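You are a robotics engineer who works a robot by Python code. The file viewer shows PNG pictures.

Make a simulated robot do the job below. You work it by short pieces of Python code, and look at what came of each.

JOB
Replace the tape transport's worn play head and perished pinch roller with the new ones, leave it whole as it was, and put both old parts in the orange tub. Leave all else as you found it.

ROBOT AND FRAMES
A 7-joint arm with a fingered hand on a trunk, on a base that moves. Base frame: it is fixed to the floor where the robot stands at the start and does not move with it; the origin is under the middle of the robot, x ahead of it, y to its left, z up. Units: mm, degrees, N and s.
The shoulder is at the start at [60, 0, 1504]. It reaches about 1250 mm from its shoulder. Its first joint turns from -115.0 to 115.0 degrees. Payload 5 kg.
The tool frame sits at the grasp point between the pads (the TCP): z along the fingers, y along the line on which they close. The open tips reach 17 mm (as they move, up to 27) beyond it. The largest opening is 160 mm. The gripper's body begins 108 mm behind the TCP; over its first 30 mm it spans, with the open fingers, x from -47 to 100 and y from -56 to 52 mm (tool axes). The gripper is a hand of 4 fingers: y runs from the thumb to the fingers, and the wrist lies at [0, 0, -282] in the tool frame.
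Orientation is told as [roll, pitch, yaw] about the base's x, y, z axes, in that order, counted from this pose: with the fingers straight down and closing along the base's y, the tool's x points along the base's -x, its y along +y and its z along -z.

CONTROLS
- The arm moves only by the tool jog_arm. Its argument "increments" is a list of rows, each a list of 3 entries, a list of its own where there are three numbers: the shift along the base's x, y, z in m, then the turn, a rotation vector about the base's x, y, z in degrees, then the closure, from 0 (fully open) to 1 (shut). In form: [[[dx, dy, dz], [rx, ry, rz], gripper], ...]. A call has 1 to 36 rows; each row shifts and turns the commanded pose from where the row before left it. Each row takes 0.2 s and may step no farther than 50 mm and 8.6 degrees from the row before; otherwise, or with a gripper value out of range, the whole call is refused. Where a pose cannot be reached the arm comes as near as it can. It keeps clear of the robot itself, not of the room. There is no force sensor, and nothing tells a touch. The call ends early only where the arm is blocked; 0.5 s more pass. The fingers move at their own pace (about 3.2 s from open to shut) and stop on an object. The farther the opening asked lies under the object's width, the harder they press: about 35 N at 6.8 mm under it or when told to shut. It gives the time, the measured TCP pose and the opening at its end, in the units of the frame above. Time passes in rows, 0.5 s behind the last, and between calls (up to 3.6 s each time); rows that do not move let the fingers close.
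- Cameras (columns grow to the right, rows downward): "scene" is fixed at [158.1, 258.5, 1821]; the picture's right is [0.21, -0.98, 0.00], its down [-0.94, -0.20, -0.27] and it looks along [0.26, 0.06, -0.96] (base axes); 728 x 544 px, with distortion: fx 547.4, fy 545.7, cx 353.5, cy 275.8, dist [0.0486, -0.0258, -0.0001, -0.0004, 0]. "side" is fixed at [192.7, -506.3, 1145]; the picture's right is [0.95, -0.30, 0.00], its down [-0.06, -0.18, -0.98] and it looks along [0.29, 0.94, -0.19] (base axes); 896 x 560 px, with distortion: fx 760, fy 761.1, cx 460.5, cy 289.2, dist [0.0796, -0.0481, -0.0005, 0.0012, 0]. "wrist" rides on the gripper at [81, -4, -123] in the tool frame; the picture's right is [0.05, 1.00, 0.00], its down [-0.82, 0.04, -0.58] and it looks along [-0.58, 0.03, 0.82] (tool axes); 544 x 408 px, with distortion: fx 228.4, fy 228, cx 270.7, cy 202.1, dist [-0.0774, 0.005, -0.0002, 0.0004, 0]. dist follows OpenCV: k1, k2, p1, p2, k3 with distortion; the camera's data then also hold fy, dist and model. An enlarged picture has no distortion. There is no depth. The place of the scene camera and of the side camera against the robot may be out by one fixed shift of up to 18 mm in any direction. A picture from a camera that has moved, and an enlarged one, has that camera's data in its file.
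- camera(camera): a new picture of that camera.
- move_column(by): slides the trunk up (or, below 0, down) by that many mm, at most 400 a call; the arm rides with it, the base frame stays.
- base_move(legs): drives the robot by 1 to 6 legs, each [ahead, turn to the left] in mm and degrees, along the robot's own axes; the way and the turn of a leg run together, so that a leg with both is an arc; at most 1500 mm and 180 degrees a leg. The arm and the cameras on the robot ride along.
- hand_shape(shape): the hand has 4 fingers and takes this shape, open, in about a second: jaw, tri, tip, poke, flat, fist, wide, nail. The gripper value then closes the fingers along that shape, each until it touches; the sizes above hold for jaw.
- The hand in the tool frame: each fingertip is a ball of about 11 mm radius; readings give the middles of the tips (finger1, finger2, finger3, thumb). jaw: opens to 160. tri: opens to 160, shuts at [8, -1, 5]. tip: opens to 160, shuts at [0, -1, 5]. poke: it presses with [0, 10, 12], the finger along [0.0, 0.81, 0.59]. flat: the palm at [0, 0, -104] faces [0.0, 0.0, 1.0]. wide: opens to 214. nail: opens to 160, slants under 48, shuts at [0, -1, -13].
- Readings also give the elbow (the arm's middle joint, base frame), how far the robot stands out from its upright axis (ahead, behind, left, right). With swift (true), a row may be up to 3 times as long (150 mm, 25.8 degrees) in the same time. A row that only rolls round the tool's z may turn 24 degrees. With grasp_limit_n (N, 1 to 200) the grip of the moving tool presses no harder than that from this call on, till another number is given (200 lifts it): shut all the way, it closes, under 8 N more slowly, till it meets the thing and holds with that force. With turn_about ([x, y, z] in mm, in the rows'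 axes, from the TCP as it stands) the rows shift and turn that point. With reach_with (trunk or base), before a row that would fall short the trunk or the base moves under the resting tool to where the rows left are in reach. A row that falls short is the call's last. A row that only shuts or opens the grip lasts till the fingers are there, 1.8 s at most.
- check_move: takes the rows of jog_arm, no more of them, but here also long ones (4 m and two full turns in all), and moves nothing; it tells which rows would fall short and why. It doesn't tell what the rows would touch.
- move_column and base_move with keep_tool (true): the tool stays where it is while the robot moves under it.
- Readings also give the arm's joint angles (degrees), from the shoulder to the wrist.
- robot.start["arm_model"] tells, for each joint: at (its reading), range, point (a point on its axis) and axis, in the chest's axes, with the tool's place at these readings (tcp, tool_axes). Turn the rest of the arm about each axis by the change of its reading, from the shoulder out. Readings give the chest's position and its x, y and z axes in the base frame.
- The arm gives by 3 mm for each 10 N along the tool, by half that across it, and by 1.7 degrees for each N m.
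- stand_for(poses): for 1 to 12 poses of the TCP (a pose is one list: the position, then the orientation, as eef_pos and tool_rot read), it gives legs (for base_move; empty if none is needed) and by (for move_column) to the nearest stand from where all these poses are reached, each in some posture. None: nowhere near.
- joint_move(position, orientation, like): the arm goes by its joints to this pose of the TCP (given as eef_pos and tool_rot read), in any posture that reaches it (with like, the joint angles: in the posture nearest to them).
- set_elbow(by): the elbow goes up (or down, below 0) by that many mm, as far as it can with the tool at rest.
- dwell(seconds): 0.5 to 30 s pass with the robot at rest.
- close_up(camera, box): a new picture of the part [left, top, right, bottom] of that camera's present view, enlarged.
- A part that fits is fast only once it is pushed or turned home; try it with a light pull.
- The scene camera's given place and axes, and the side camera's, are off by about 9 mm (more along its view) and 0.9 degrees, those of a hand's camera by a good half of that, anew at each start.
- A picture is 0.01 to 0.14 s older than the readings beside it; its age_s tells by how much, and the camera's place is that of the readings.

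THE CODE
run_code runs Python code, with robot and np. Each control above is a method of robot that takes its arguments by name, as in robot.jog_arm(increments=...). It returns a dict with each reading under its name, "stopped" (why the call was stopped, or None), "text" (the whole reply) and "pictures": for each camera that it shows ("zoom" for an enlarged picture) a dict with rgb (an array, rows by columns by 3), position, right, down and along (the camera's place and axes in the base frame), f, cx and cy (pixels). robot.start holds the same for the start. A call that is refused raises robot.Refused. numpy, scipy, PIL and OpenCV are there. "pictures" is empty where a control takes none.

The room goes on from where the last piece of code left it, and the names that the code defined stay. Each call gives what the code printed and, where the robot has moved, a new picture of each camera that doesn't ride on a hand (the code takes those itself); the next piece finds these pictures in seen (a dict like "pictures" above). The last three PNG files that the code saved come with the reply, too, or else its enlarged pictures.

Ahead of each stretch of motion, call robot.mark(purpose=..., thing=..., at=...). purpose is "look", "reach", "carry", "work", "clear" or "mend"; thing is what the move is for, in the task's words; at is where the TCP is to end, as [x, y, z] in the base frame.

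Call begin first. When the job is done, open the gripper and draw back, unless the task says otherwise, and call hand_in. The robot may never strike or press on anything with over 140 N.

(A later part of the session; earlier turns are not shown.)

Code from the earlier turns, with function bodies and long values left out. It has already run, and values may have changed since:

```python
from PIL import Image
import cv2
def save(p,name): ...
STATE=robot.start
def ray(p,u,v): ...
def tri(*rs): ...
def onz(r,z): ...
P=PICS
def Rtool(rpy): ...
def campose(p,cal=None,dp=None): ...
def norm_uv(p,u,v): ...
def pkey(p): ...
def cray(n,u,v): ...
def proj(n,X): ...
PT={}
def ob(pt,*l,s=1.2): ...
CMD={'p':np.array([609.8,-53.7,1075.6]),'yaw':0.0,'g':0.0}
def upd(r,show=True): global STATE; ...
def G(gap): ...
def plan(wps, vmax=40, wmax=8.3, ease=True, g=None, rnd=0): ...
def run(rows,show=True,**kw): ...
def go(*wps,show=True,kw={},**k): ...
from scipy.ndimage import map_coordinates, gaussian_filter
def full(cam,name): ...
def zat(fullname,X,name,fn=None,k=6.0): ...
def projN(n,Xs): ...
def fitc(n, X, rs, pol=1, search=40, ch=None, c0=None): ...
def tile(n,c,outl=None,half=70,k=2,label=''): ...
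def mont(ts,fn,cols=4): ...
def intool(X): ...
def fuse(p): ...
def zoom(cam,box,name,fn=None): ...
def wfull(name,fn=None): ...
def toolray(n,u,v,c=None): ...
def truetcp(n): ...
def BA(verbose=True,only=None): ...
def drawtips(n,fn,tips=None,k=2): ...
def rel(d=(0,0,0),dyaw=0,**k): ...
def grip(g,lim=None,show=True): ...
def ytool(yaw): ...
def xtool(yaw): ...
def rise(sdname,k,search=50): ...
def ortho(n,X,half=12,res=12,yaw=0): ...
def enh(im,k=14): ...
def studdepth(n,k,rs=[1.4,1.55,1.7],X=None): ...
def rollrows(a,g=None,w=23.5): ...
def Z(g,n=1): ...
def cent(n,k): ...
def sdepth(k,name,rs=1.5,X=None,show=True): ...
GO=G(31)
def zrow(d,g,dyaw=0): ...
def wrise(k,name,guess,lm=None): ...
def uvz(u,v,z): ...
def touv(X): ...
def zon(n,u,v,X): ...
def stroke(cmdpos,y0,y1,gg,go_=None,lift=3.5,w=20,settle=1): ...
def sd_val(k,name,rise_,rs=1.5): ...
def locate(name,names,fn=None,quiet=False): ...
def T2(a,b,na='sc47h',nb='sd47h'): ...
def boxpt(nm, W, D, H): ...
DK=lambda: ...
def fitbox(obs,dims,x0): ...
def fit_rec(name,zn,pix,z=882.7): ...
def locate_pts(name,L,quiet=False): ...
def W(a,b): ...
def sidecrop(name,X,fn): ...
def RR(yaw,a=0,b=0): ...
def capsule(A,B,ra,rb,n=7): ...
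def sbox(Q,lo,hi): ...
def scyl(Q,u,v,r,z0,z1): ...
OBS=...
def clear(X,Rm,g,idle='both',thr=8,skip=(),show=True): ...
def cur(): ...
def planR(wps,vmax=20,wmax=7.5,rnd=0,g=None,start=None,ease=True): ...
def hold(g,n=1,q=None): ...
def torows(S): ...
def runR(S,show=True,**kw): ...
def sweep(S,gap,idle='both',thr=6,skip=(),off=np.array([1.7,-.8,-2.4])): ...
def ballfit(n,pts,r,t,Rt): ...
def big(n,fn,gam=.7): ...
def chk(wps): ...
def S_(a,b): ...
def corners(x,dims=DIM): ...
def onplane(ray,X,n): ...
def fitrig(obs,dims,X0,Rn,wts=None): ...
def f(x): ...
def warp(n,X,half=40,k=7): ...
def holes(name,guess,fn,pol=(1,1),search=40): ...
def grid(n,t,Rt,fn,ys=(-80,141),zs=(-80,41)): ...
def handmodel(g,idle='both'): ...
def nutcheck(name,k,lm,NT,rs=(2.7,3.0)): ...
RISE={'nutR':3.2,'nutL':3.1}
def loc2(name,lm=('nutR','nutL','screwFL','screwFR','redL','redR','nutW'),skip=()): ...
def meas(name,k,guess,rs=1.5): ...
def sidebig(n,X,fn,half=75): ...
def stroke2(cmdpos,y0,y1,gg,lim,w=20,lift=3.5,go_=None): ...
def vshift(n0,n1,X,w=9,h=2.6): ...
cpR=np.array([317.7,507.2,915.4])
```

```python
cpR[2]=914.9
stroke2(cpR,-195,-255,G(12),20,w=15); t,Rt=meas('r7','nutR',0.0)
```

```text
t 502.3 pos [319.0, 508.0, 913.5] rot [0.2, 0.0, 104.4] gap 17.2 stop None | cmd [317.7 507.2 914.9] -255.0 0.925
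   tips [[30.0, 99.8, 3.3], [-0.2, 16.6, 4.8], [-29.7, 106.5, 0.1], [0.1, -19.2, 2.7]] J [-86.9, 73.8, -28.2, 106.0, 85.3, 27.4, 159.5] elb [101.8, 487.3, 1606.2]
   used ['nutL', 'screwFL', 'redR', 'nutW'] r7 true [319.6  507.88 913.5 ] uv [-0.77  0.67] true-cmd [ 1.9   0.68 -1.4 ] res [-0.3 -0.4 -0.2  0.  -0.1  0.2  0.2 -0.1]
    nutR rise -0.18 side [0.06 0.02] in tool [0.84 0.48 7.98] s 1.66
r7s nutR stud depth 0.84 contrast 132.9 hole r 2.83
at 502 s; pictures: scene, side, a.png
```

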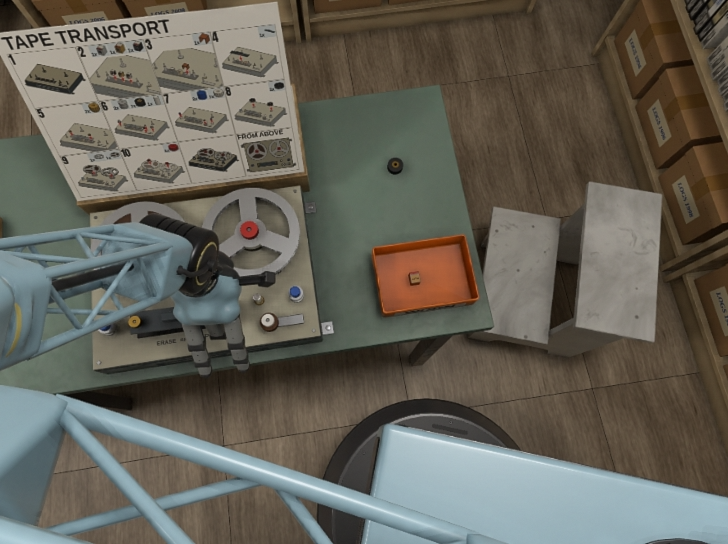

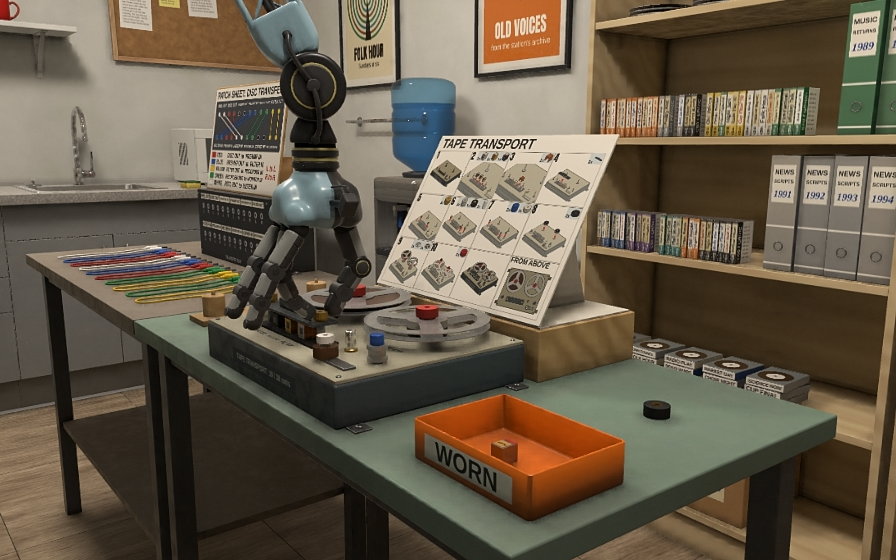

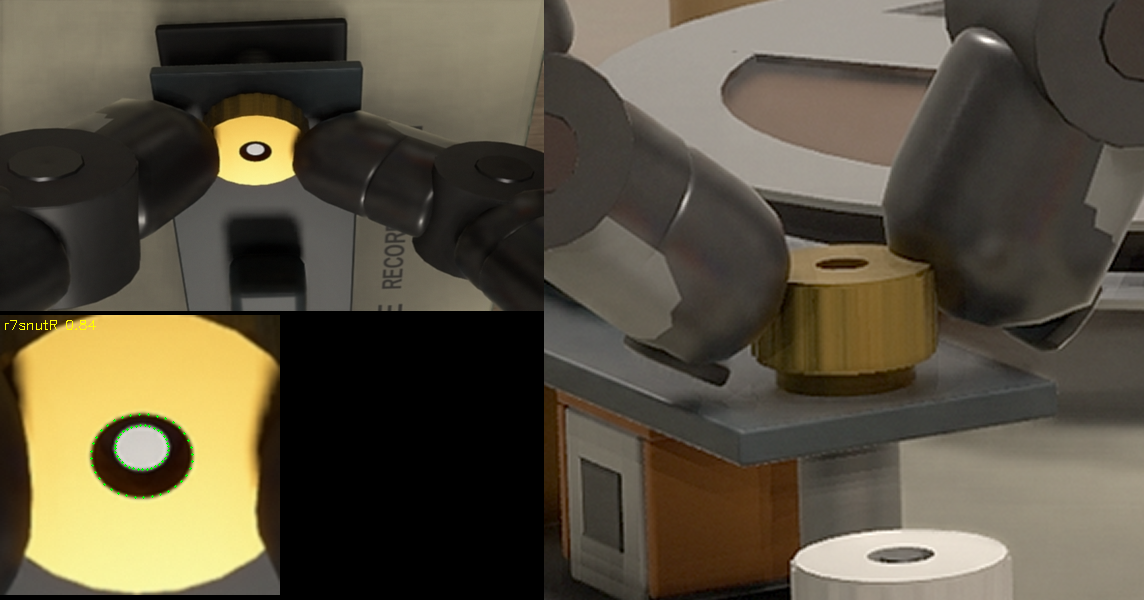

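```python
Xc=PT['nutR']
for n in ['r5Sz','r6Sz','r7Sz']:
    o,d=cray(n,*proj(n,Xc)); h=np.r_[d[:2],0]; h/=np.linalg.norm(h)
    print(n,[ (vshift(n0,n,Xc-h*10-[0,0,10],w=5,h=1.5), vshift(n0,n,Xc,w=4,h=1.5)) for n0 in ('sd6nutR','sd14nutR')])
ims=[warp(n,PT['nutR']-[0,0,6],half=22) for n in ('sd6nutR','r6Sz','r7Sz')]
Image.fromarray(np.hstack(ims)).save('b.png')
for y in (-262,-268,-274,-280):
    S=planR([([317.7,507.2,935],-255,0,0),([313.8,437.3,935],y,0,0),([313.8,437.3,900],y,0,0)],vmax=20,rnd=8)
    print(y,robot.check_move(increments=torows(S))['text'][:160])
```

```text
r5Sz [((np.float64(0.42), np.float64(0.94)), (np.float64(0.43), np.float64(0.98))), ((np.float64(-0.17), np.float64(0.91)), (np.float64(-0.21), np.float64(0.98)))]
r6Sz [((np.float64(-0.05), np.float64(0.94)), (np.float64(-0.1), np.float64(0.98))), ((np.float64(-0.65), np.float64(0.87)), (np.float64(-0.74), np.float64(0.98)))]
r7Sz [((np.float64(-0.18), np.float64(0.95)), (np.float64(-0.2), np.float64(0.97))), ((np.float64(-0.78), np.float64(0.89)), (np.float64(-0.8), np.float64(0.94)))]
-262 every row is in reach
fingertips at the last pose, as now bent (base frame): [[221.0, 394.0, 895.0], [299.0, 434.0, 893.0], [206.0, 452.0, 898.0], [334.0, 439.0
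-268 every row is in reach
fingertips at the last pose, as now bent (base frame): [[217.0, 404.0, 895.0], [298.0, 436.0, 893.0], [209.0, 463.0, 898.0], [334.0, 437.0
-274 every row is in reach
fingertips at the last pose, as now bent (base frame): [[215.0, 414.0, 895.0], [298.0, 438.0, 893.0], [212.0, 474.0, 898.0], [334.0, 435.0
-280 every row is in reach
fingertips at the last pose, as now bent (base frame): [[213.0, 425.0, 895.0], [299.0, 440.0, 893.0], [216.0, 485.0, 898.0], [334.0, 433.0
at 502 s; pictures: scene, side, b.png
```

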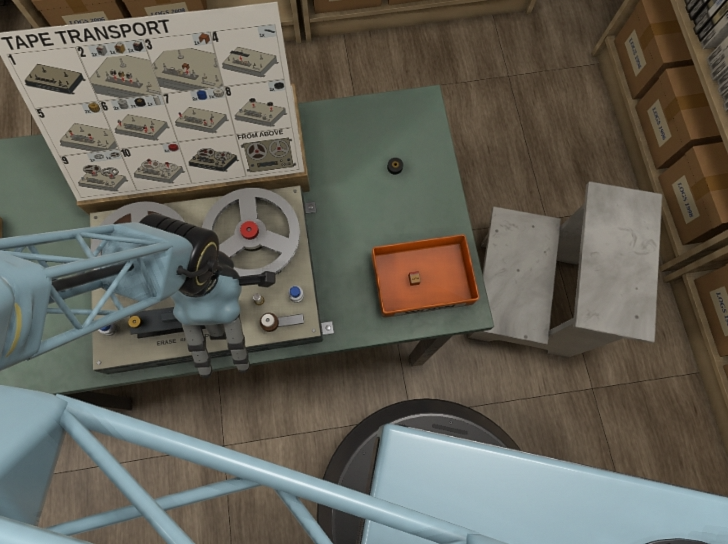

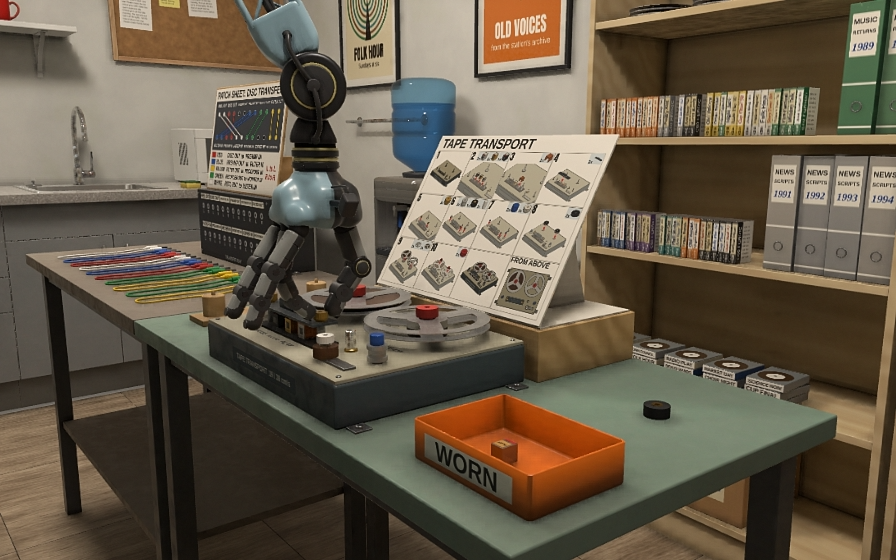

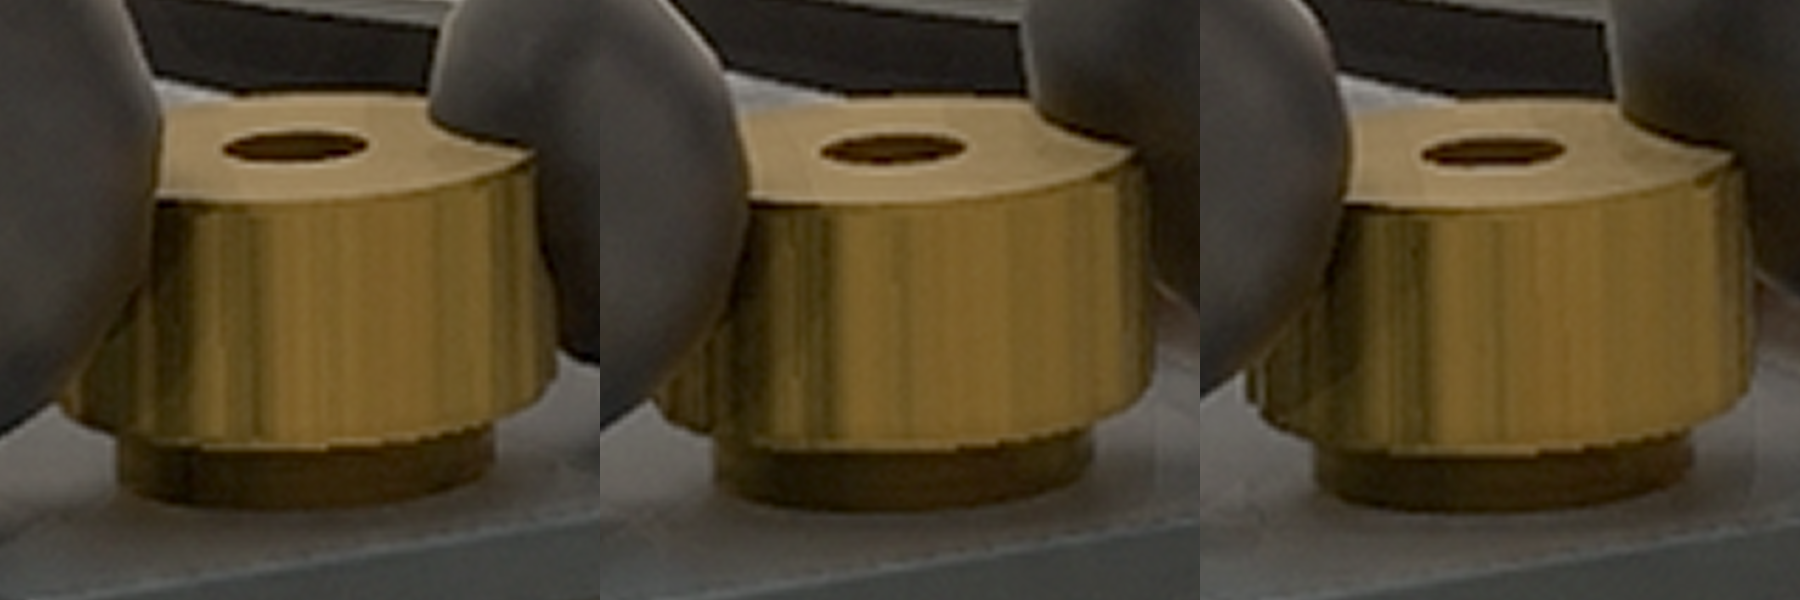

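```python
o,d=cray('r7Sz',*proj('r7Sz',Xc)); h=np.r_[d[:2],0]; h/=np.linalg.norm(h)
L=[]
for n0 in ('sd3n','sd4n','sd5n','sd6nutR','sd7nutR','sd7n','sd9nutR'):
    try:
        print(n0,P[n0]['rgb'].shape,round(P[n0]['f']),proj(n0,Xc).round(0),vshift(n0,'r7Sz',Xc-h*10-[0,0,10],w=5,h=1.5),vshift(n0,'r7Sz',Xc,w=4,h=1.5))
        L.append(cv2.resize(warp(n0,PT['nutR']-[0,0,6],half=30),(400,400)))
    except Exception as e: print(n0,e)
L.append(cv2.resize(warp('r7Sz',PT['nutR']-[0,0,6],half=30),(400,400)))
while len(L)<8: L.append(L[0]*0)
Image.fromarray(np.vstack([np.hstack(L[:4]),np.hstack(L[4:8])])).save('b.png')
```

```text
sd3n (563, 896, 3) 4591 [450. 391.] (np.float64(-0.11), np.float64(0.95)) (np.float64(-0.11), np.float64(0.92))
sd4n (563, 896, 3) 4593 [446. 281.] (np.float64(-0.8), np.float64(-0.13)) (np.float64(-0.71), np.float64(0.18))
sd5n (563, 896, 3) 4593 [446. 282.] (np.float64(-0.18), np.float64(0.95)) (np.float64(-0.2), np.float64(0.97))
sd6nutR (563, 896, 3) 4593 [446. 282.] (np.float64(-0.18), np.float64(0.95)) (np.float64(-0.2), np.float64(0.97))
sd7nutR (563, 896, 3) 4591 [446. 282.] (np.float64(0.16), np.float64(0.21)) (np.float64(-0.78), np.float64(0.31))
sd7n (563, 896, 3) 4591 [446. 282.] (np.float64(0.16), np.float64(0.22)) (np.float64(-0.63), np.float64(0.29))
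sd9nutR (563, 896, 3) 4591 [446. 282.] (np.float64(-0.72), np.float64(0.86)) (np.float64(-0.73), np.float64(0.91))
at 502 s; pictures: b.png
```

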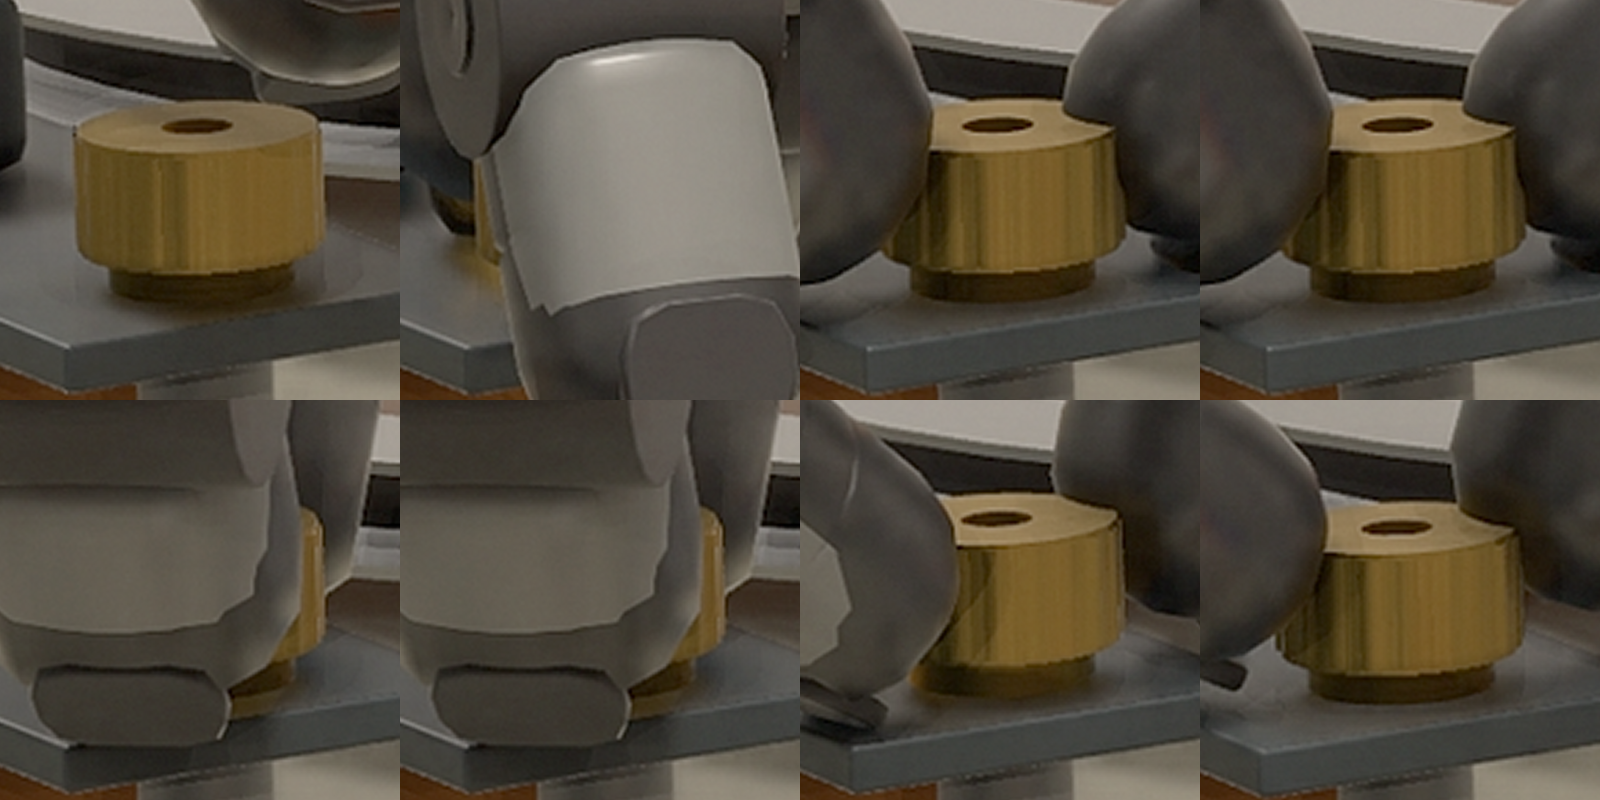

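```python
def vshift2(n0,n1,X,w=4,h=1.5):
    def patch(n,dz=0):
        im=gaussian_filter(P[n]['rgb'].astype(float).mean(2),.7)
        o,d=cray(n,*proj(n,X)); r=np.cross(d,[0,0,1]); r/=np.linalg.norm(r)
        a,b=np.meshgrid(np.arange(-w,w,.15),np.arange(-h,h,.1)); Q=X+a.reshape(-1,1)*r+(b.reshape(-1,1)+dz)*np.array([0,0,1.])
        q=projN(n,Q); v=map_coordinates(im,[q[:,1],q[:,0]],order=3).reshape(a.shape); v=np.abs(np.gradient(v,axis=0)); return (v-v.mean())/v.std()
    A=patch(n0); dz=np.arange(-.8,.8,.01); sc=[(A*patch(n1,z)).mean() for z in dz]; return round(float(dz[int(np.argmax(sc))]),2),round(float(max(sc)),2)
for nm,X in dict(covEdge=uvz(13.5,-8,890),covEdge2=uvz(13.5,8,890),covFront=uvz(5,-19,890),nutWtop=PT['nutW'],nutRbot=Xc-h*10-[0,0,10]).items():
    print(nm,[vshift2('sd3n',n,X,w=3,h=3.2) for n in ('r6Sz','r7Sz')])
```

```text
covEdge [(-0.27, 0.69), (-0.33, 0.68)]
covEdge2 [(-0.31, 0.86), (-0.38, 0.84)]
covFront [(-0.45, 0.65), (-0.54, 0.77)]
nutWtop [(-0.04, 0.98), (-0.04, 0.98)]
nutRbot [(0.04, 0.86), (-0.11, 0.83)]
at 502 s; pictures: none, as the robot has not moved
```

```python
RISE['nutR']=0; OBS['nutR']=('c',0,0,10,892,905.7)
for y in (-285,-290,-300,-310):
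    S=planR([([317.7,507.2,935],-255,0,0),([313.8,437.3,935],y,0,0),([313.8,437.3,900],y,0,0)],vmax=20,rnd=8)
    print(y,robot.check_move(increments=torows(S))['text'][:330].replace('\n',' | '))
print(STATE["joints allow a turn about the tool's z of"])
print([ (j['range']) for j in robot.start['arm_model']['joints']] if 'joints' in robot.start['arm_model'] else robot.start['arm_model'])
for y in (-275,-280,-285,-290,-300,-310,-118,-116,-114):
    print(y,end=' '); clear(np.r_[PT['nutW'][:2],897.5],RR(y,0,0),33,'both',thr=8,skip=('nutW','oldroller'))
for y in range(-250,-200,10):
    print(y,end=' '); clear(np.r_[PT['nutW'][:2],897.5],RR(y,0,0),33,'both',thr=8,skip=('nutW','oldroller'))
```

```text
-285 every row is in reach | fingertips at the last pose, as now bent (base frame): [[212.0, 434.0, 895.0], [299.0, 441.0, 893.0], [221.0, 494.0, 898.0], [334.0, 432.0, 895.0]]
-290 every row is in reach | fingertips at the last pose, as now bent (base frame): [[212.0, 443.0, 895.0], [300.0, 443.0, 893.0], [227.0, 501.0, 898.0], [333.0, 430.0, 895.0]]
-300 would fall short: row 6, 7, 8 (row 6: joint 7 at its end (1 is at the shoulder); short by 10.0 mm and 6.0 degrees; another posture of the arm reaches the last pose; with reach_with the robot looks for a place from which the rows are in reach) | fingertips at the last pose, as now bent (base frame): [[215.0, 461.0, 895.0], [301.0, 
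-310 would fall short: row 5, 6, 7, 8, 9 (row 5: joint 7 at its end (1 is at the shoulder); short by 6.0 mm and 4.0 degrees; another posture of the arm reaches the last pose; with reach_with the robot looks for a place from which the rows are in reach) | fingertips at the last pose, as now bent (base frame): [[221.0, 478.0, 895.0], [30
[10.0, -360.0]
{'at': [13.34, 49.79, 9.15, 117.69, -28.55, 14.58, -69.63], 'range': [[-112.0, 112.0], [-18.0, 155.0], [-147.0, 147.0], [2.0, 147.0], [-164.0, 164.0], [-115.0, 115.0], [-172.0, 172.0]], 'point': [[59.9, -0.1, -99.9], [59.9, -0.1, 0.1], [171.1, -26.5, 96.8], [459.2, -87.7, 289.8], [535.6, -81.2, 156.7], [609.7, -53.4, -146.5], [609.7, -53.4, -216.5]], 'axis': [[0.0001, 0.0, -1.0], [0.2308, 0.973, 0.0001], [0.743, -0.1763, 0.6456], [0.128, 0.9843, 0.1215], [0.2363, 0.0887, -0.9676], [-0.348, 0.9375, 0.001], [0.0003, 0.0012, -1.0]], 'slides': [False, False, False, False, False, False, False], 'tcp': [609.8, -53.1, -428.3], 'tool_axes': [[-1.0, 0.0, -0.0003], [0.0, 1.0, 0.0012], [0.0003, 0.0012, -1.0]]}
-275 []
-280 []
-285 []
-290 []
-300 []
-310 []
-118 [(5.6, 'idle+1', 'reelR'), (7.5, 'finger', 'blueR')]
-116 [(2.6, 'idle+1', 'reelR'), (7.7, 'finger', 'blueR')]
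-114 [(-0.3, 'idle+1', 'reelR')]
-250 [(2.8, 'thumb', 'capstan')]
-240 [(0.2, 'thumb', 'capstan')]
-230 [(-0.6, 'thumb', 'capstan')]
-220 [(0.6, 'thumb', 'capstan')]
-210 [(3.4, 'thumb', 'capstan')]
at 502 s; pictures: scene, side
```

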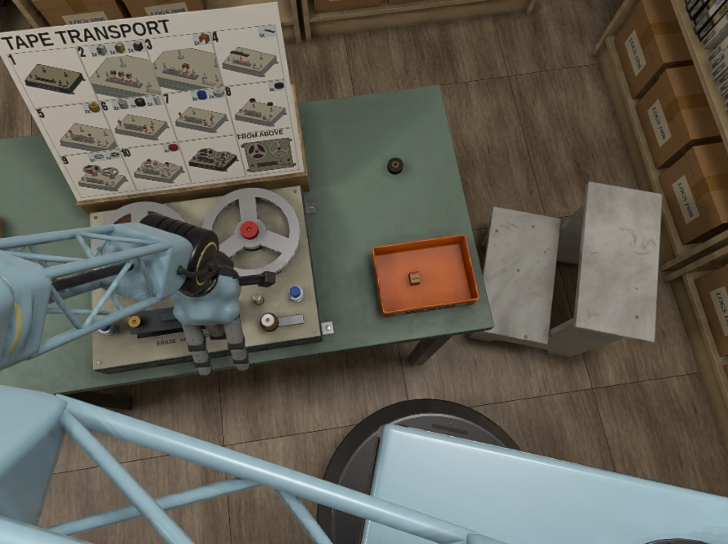

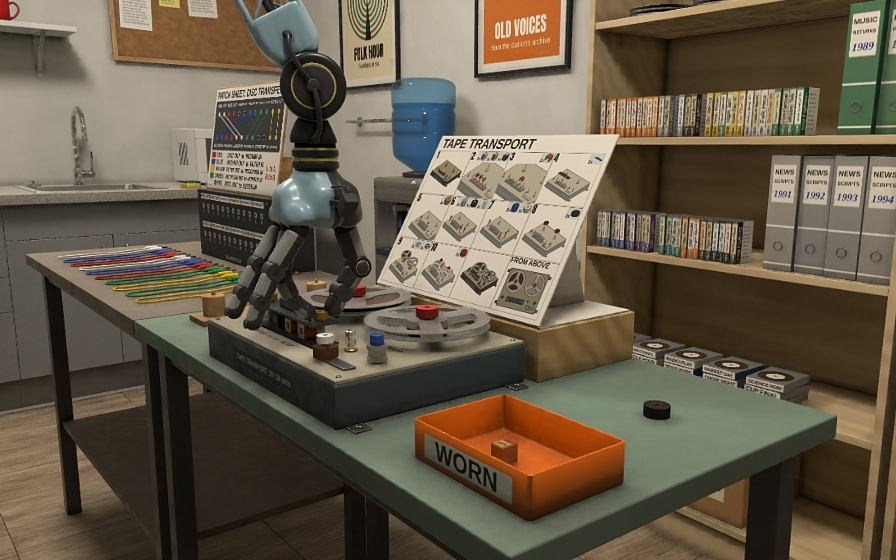

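```python
robot.mark(purpose='reach',thing='white pinch roller nut',at=[315.5,437.1,897.5])
S=hold(GO,1,np.r_[CMD['p']+[0,0,1.5],-255,0,0])
S+=planR([([317.7,507.2,941],-257,0,0),([313.8,437.0,941],-276,0,0),([313.8,437.0,919],-278,0,0)],vmax=14,wmax=4,rnd=12,g=GO,start=S[-1][0])
sweep(S[3:],31,thr=8)
runR(S,grasp_limit_n=20)
RISE['nutW']=0
t,Rt=meas('n0','nutW',0.0,rs=2.0)
full('side','n0R'); zat('n0R',PT['nutR'],'n0Rz')
print('nutR vs start',vshift2('sd3n','n0Rz',Xc-h*10-[0,0,10],w=3,h=3.2),vshift2('sd3n','n0Rz',Xc,w=3,h=1.8),'cover',vshift2('sd3n','n0Rz',uvz(13.5,8,890),w=3,h=3.2))
```

```text
8 rows []
t 504.9 pos [315.7, 435.6, 915.8] rot [0.2, 0.1, 81.8] gap 31.2 stop None | cmd [313.8 437.  919. ] -278.0 0.806
   tips [[29.5, 125.0, -14.6], [0.1, 25.7, 6.0], [-29.3, 121.3, -12.8], [-0.5, -27.4, 3.8]] J [-83.7, 72.3, -26.0, 114.7, 100.4, 25.4, 162.2] elb [129.9, 484.9, 1618.1]
   used ['nutR', 'nutL', 'screwFR', 'redL'] n0 true [316.7  436.04 915.33] uv [ 65.52 -27.16] true-cmd [ 2.9  -0.96 -3.67] res [ 0.   0.8 -0.3 -0.7  0.  -0.2  0.1 -0.3]
    nutW rise -0.27 side [-0.05  0.  ] in tool [-0.96  1.29 24.87] s 1.42
n0s nutW stud depth -0.02 contrast 63.8 hole r 3.34
nutR vs start (-0.06, 0.95) (-0.06, 0.97) cover (-0.33, 0.97)
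at 505 s; pictures: scene, side, a.png
```

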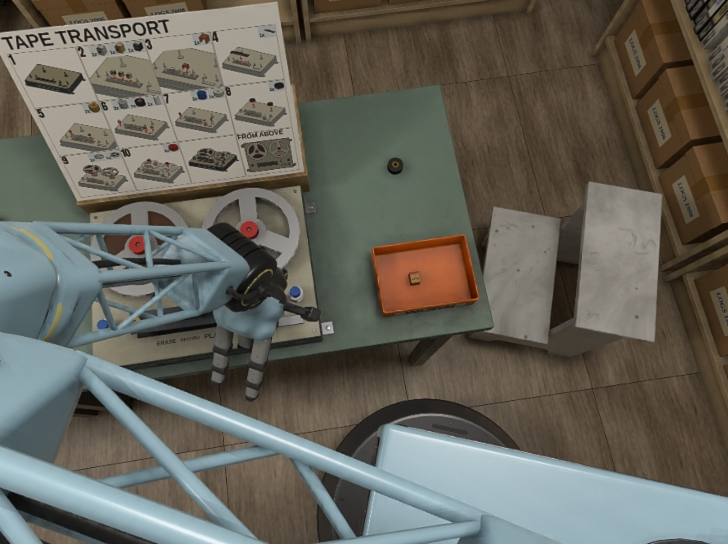

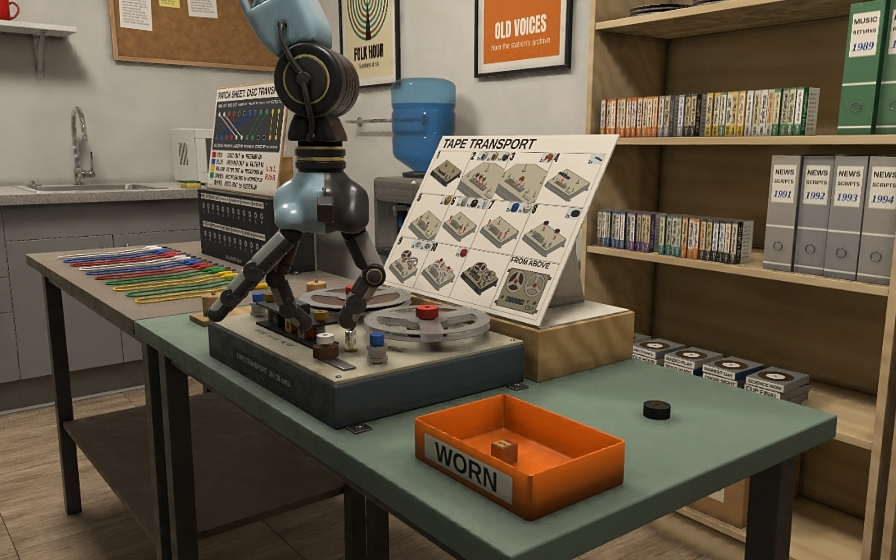

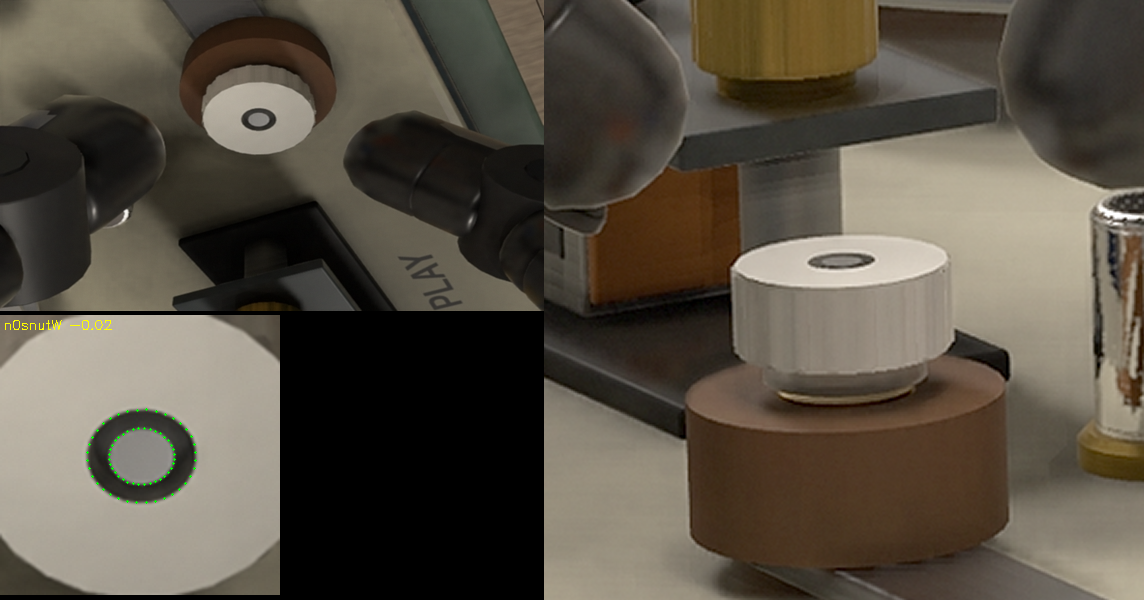

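```python
cpW=np.array([313.3,437.6,900.1])
robot.mark(purpose='work',thing='white pinch roller nut',at=[315.5,437.1,897.5])
d=cpW-CMD['p']
a=zrow(d*.4,GO)+zrow(d*.35,GO)+zrow(d*.18,GO)+zrow(d*.07,GO)+Z(GO,1)+Z(G(14))
run(a,grasp_limit_n=20)
assert abs(STATE['eef_pos'][2]-897.5)<2.5
t,Rt=meas('n1','nutW',0.0,rs=2.0)
```

```text
t 508.2 pos [314.6, 437.5, 896.5] rot [0.2, 0.2, 82.0] gap 19.3 stop None | cmd [313.3 437.6 900.1] -278.0 0.912
   tips [[30.2, 97.0, 4.2], [-0.6, 17.1, 5.0], [-30.3, 103.1, 2.7], [-0.9, -20.9, 2.7]] J [-83.7, 74.5, -25.6, 113.2, 102.6, 25.5, 160.9] elb [131.6, 487.0, 1600.2]
   used ['nutR', 'nutL', 'screwFR', 'redL'] n1 true [315.42 436.85 897.04] uv [ 64.31 -28.08] true-cmd [ 2.12 -0.75 -3.06] res [-0.   0.5 -0.3 -0.4  0.1 -0.3  0.   0.1]
    nutW rise 0.05 side [-0.04  0.  ] in tool [-0.3  -0.01  6.26] s 1.45
n1s nutW stud depth 0.0 contrast 74.5 hole r 3.35
at 508 s; pictures: scene, side, a.png
```

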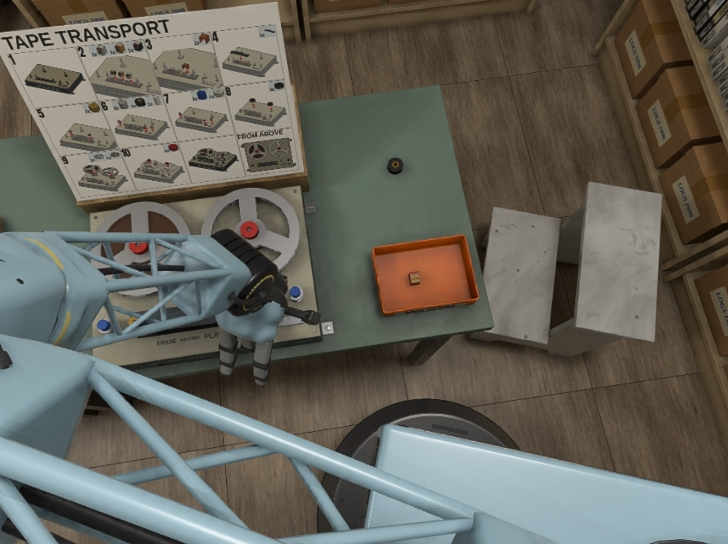

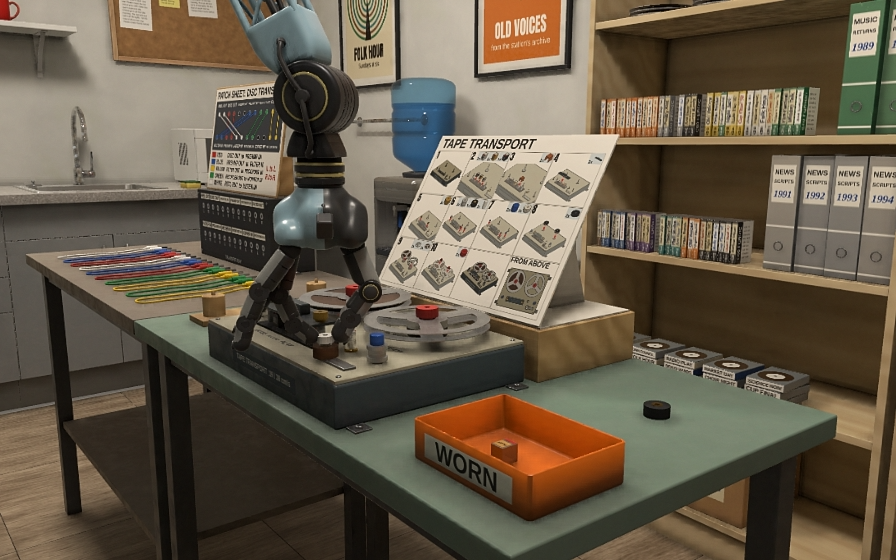

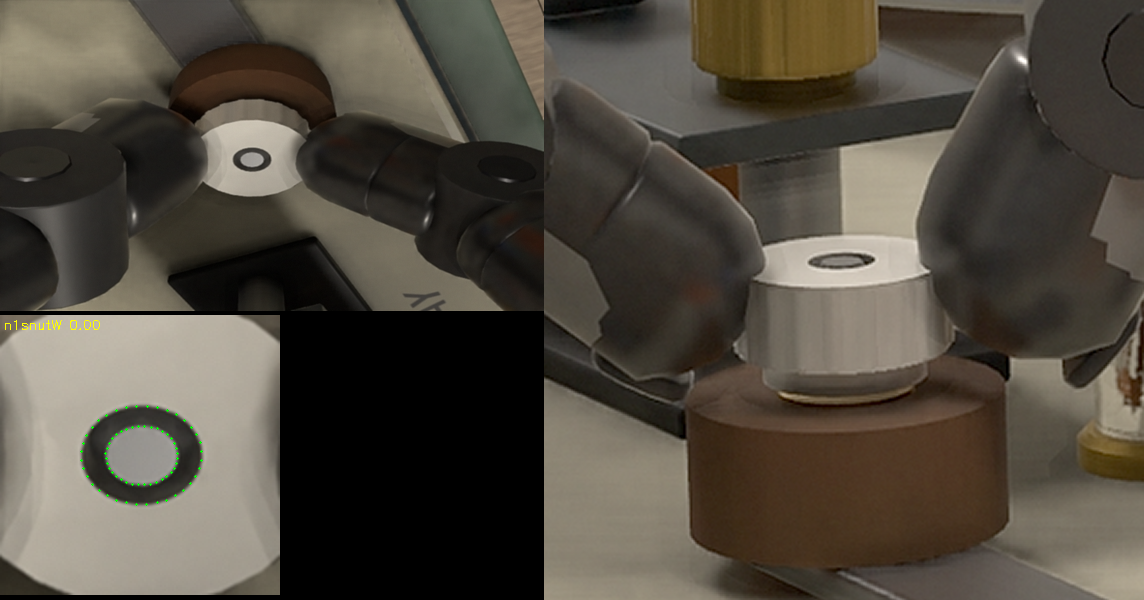

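```python
g=G(14)
run(zrow([0,0,0],g,5)+zrow([0,0,0],g,9)+zrow([0,0,0],g,12)+rollrows(-120-CMD['yaw']-26,g,w=18))
t,Rt=meas('n2','nutW',0.4,rs=2.0)
```

```text
t 511.1 pos [319.6, 436.4, 905.1] rot [0.6, 0.1, -120.0] gap 15.2 stop None | cmd [313.3 437.6 900.1] -120.0 0.912
   tips [[30.4, 95.4, 5.5], [0.4, 11.9, 3.1], [-30.4, 108.1, -0.6], [-0.1, -12.9, 0.3]] J [-97.2, 82.5, -40.1, 113.5, 106.0, 41.0, 10.2] elb [21.5, 503.5, 1539.5]
   used ['nutR'] n2 true [318.04 436.69 905.26] uv [ 65.38 -25.68] true-cmd [ 4.74 -0.91  5.16] res [-0.1  0.1]
    nutW rise -0.77 side [ 0.62 -0.32] in tool [-0.89 -1.89 15.29] s 0.46
n2s nutW stud depth 3.32 contrast 2.2 hole r 2.45
at 511 s; pictures: scene, side, a.png
```

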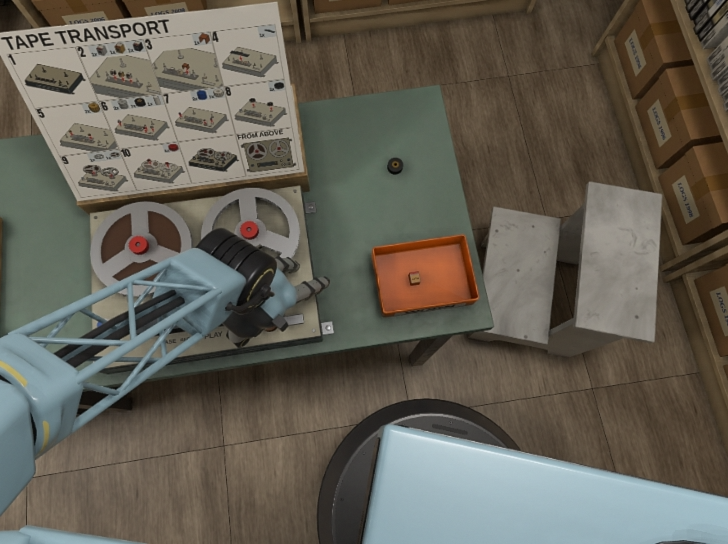

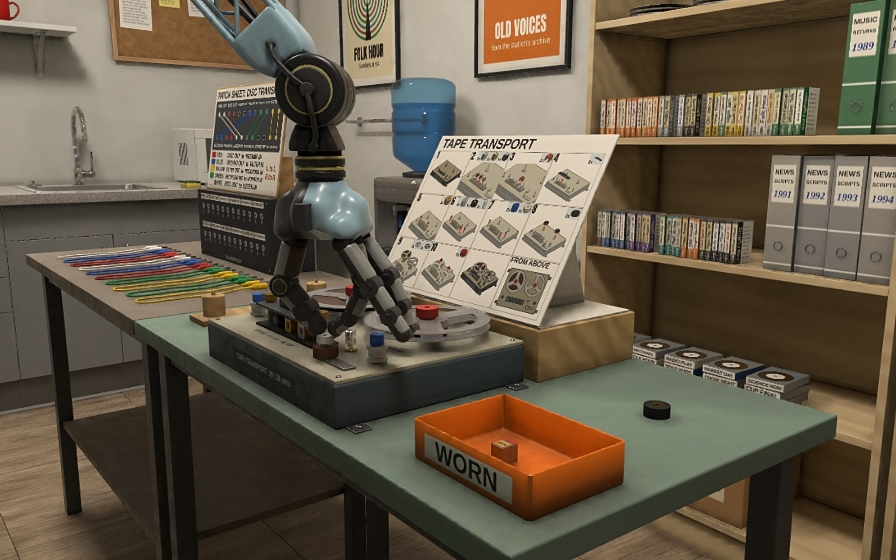

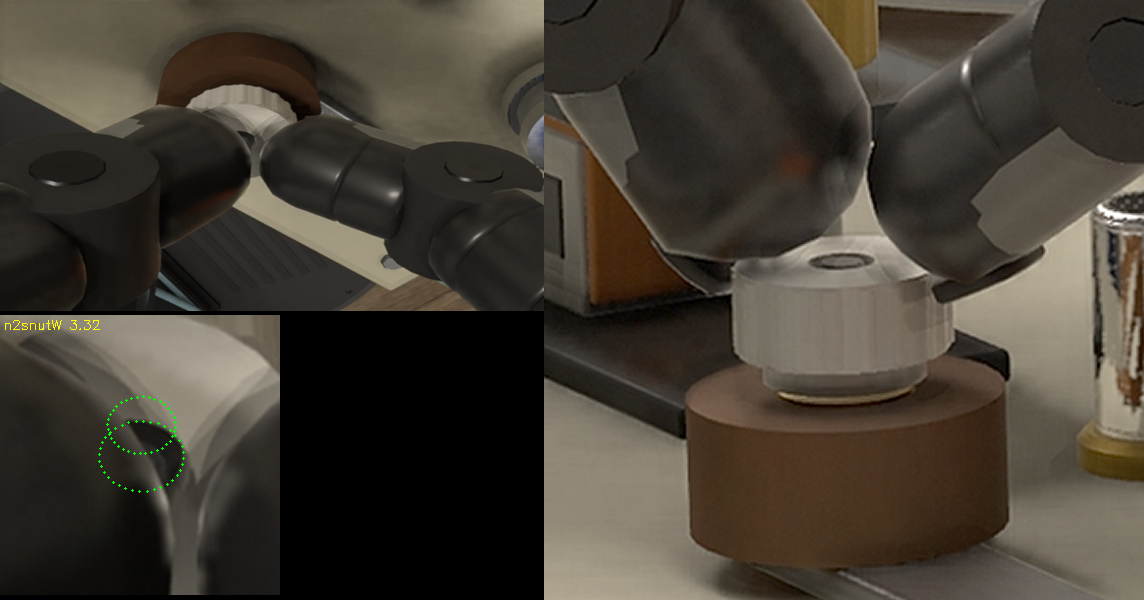

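```python
robot.mark(purpose='mend',thing='white pinch roller nut',at=[315.5,437.1,894.3])
cpW=np.array([313.3,437.7,897.3])
a=zrow([0,0,8],GO)+Z(GO,1)+rollrows(-272-CMD['yaw'],GO,w=22)
print(robot.check_move(increments=a)['text'][:100])
run(a)
t,Rt=meas('n3','nutW',0.0,rs=2.0)
```

```text
every row is in reach
fingertips at the last pose, as now bent (base frame): [[219.0, 411.0, 901.0],
t 513.9 pos [316.2, 437.8, 904.9] rot [0.1, 0.1, 87.7] gap 31.6 stop None | cmd [313.3 437.6 908.1] -272.0 0.806
   tips [[30.1, 124.8, -14.2], [0.1, 25.5, 6.1], [-30.9, 124.8, -15.5], [0.5, -27.8, 3.7]] J [-77.3, 70.7, -19.0, 113.9, 100.6, 18.3, 152.2] elb [175.3, 472.5, 1627.4]
   used ['nutR', 'nutL', 'screwFL', 'screwFR', 'redL'] n3 true [317.05 437.41 905.74] uv [ 64.36 -26.36] true-cmd [ 3.75 -0.19 -2.36] res [ 0.1  0.4 -0.3 -0.6 -0.2  0.6  0.  -0.2  0.2  0. ]
    nutW rise -0.05 side [-0.03 -0.  ] in tool [ 0.31  1.53 15.07] s 1.43
n3s nutW stud depth -0.02 contrast 83.0 hole r 3.34
at 514 s; pictures: scene, side, a.png
```

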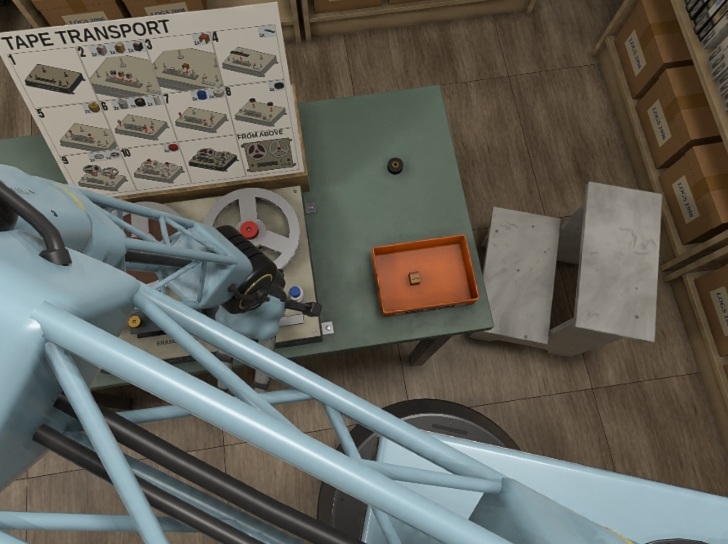

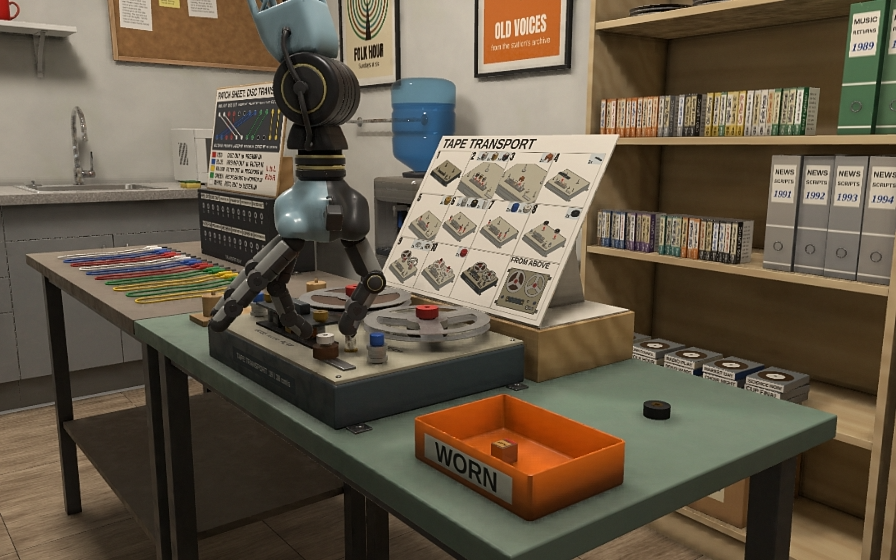

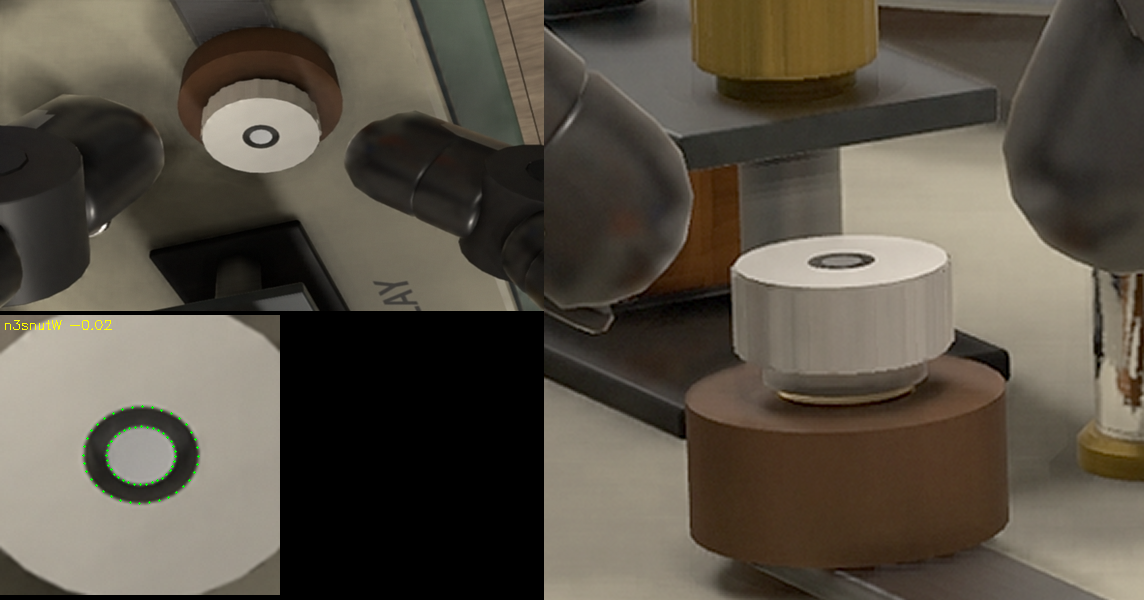

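```python
robot.mark(purpose='work',thing='white pinch roller nut',at=[315.5,437.1,894.2])
cpW=np.array([312.8,437.6,897.0])
d=cpW-CMD['p']
a=zrow(d*.5,GO,-4)+zrow(d*.35,GO,-3)+zrow(d*.15,GO,-1)+Z(GO,1)+Z(G(14))
run(a,grasp_limit_n=25)
t,Rt=meas('n4','nutW',0.0,rs=2.0)
sidecrop('n4c',PT['nutW']-[0,0,8],'b.png')
```

```text
t 516.3 pos [316.3, 436.7, 894.6] rot [0.5, 0.3, 80.0] gap 19.7 stop None | cmd [312.8 437.6 897. ] -280.0 0.912
   tips [[30.2, 108.9, -3.6], [0.7, 18.7, 4.6], [-30.4, 104.8, -0.3], [-0.2, -19.2, 3.1]] J [-75.9, 72.1, -17.5, 112.7, 101.9, 17.2, 158.1] elb [189.2, 471.7, 1620.6]
   used ['nutR', 'nutL', 'screwFR', 'redL'] n4 true [316.55 436.82 893.99] uv [ 64.74 -27.03] true-cmd [ 3.75 -0.78 -3.01] res [ 0.4  0.5 -0.1 -1.1 -0.3 -0.   0.3  0.2]
    nutW rise -0.05 side [-0.05  0.  ] in tool [-0.12  1.13  3.32] s 1.46
n4s nutW stud depth 0.0 contrast 79.7 hole r 3.34
at 516 s; pictures: scene, side, a.png, b.png
```

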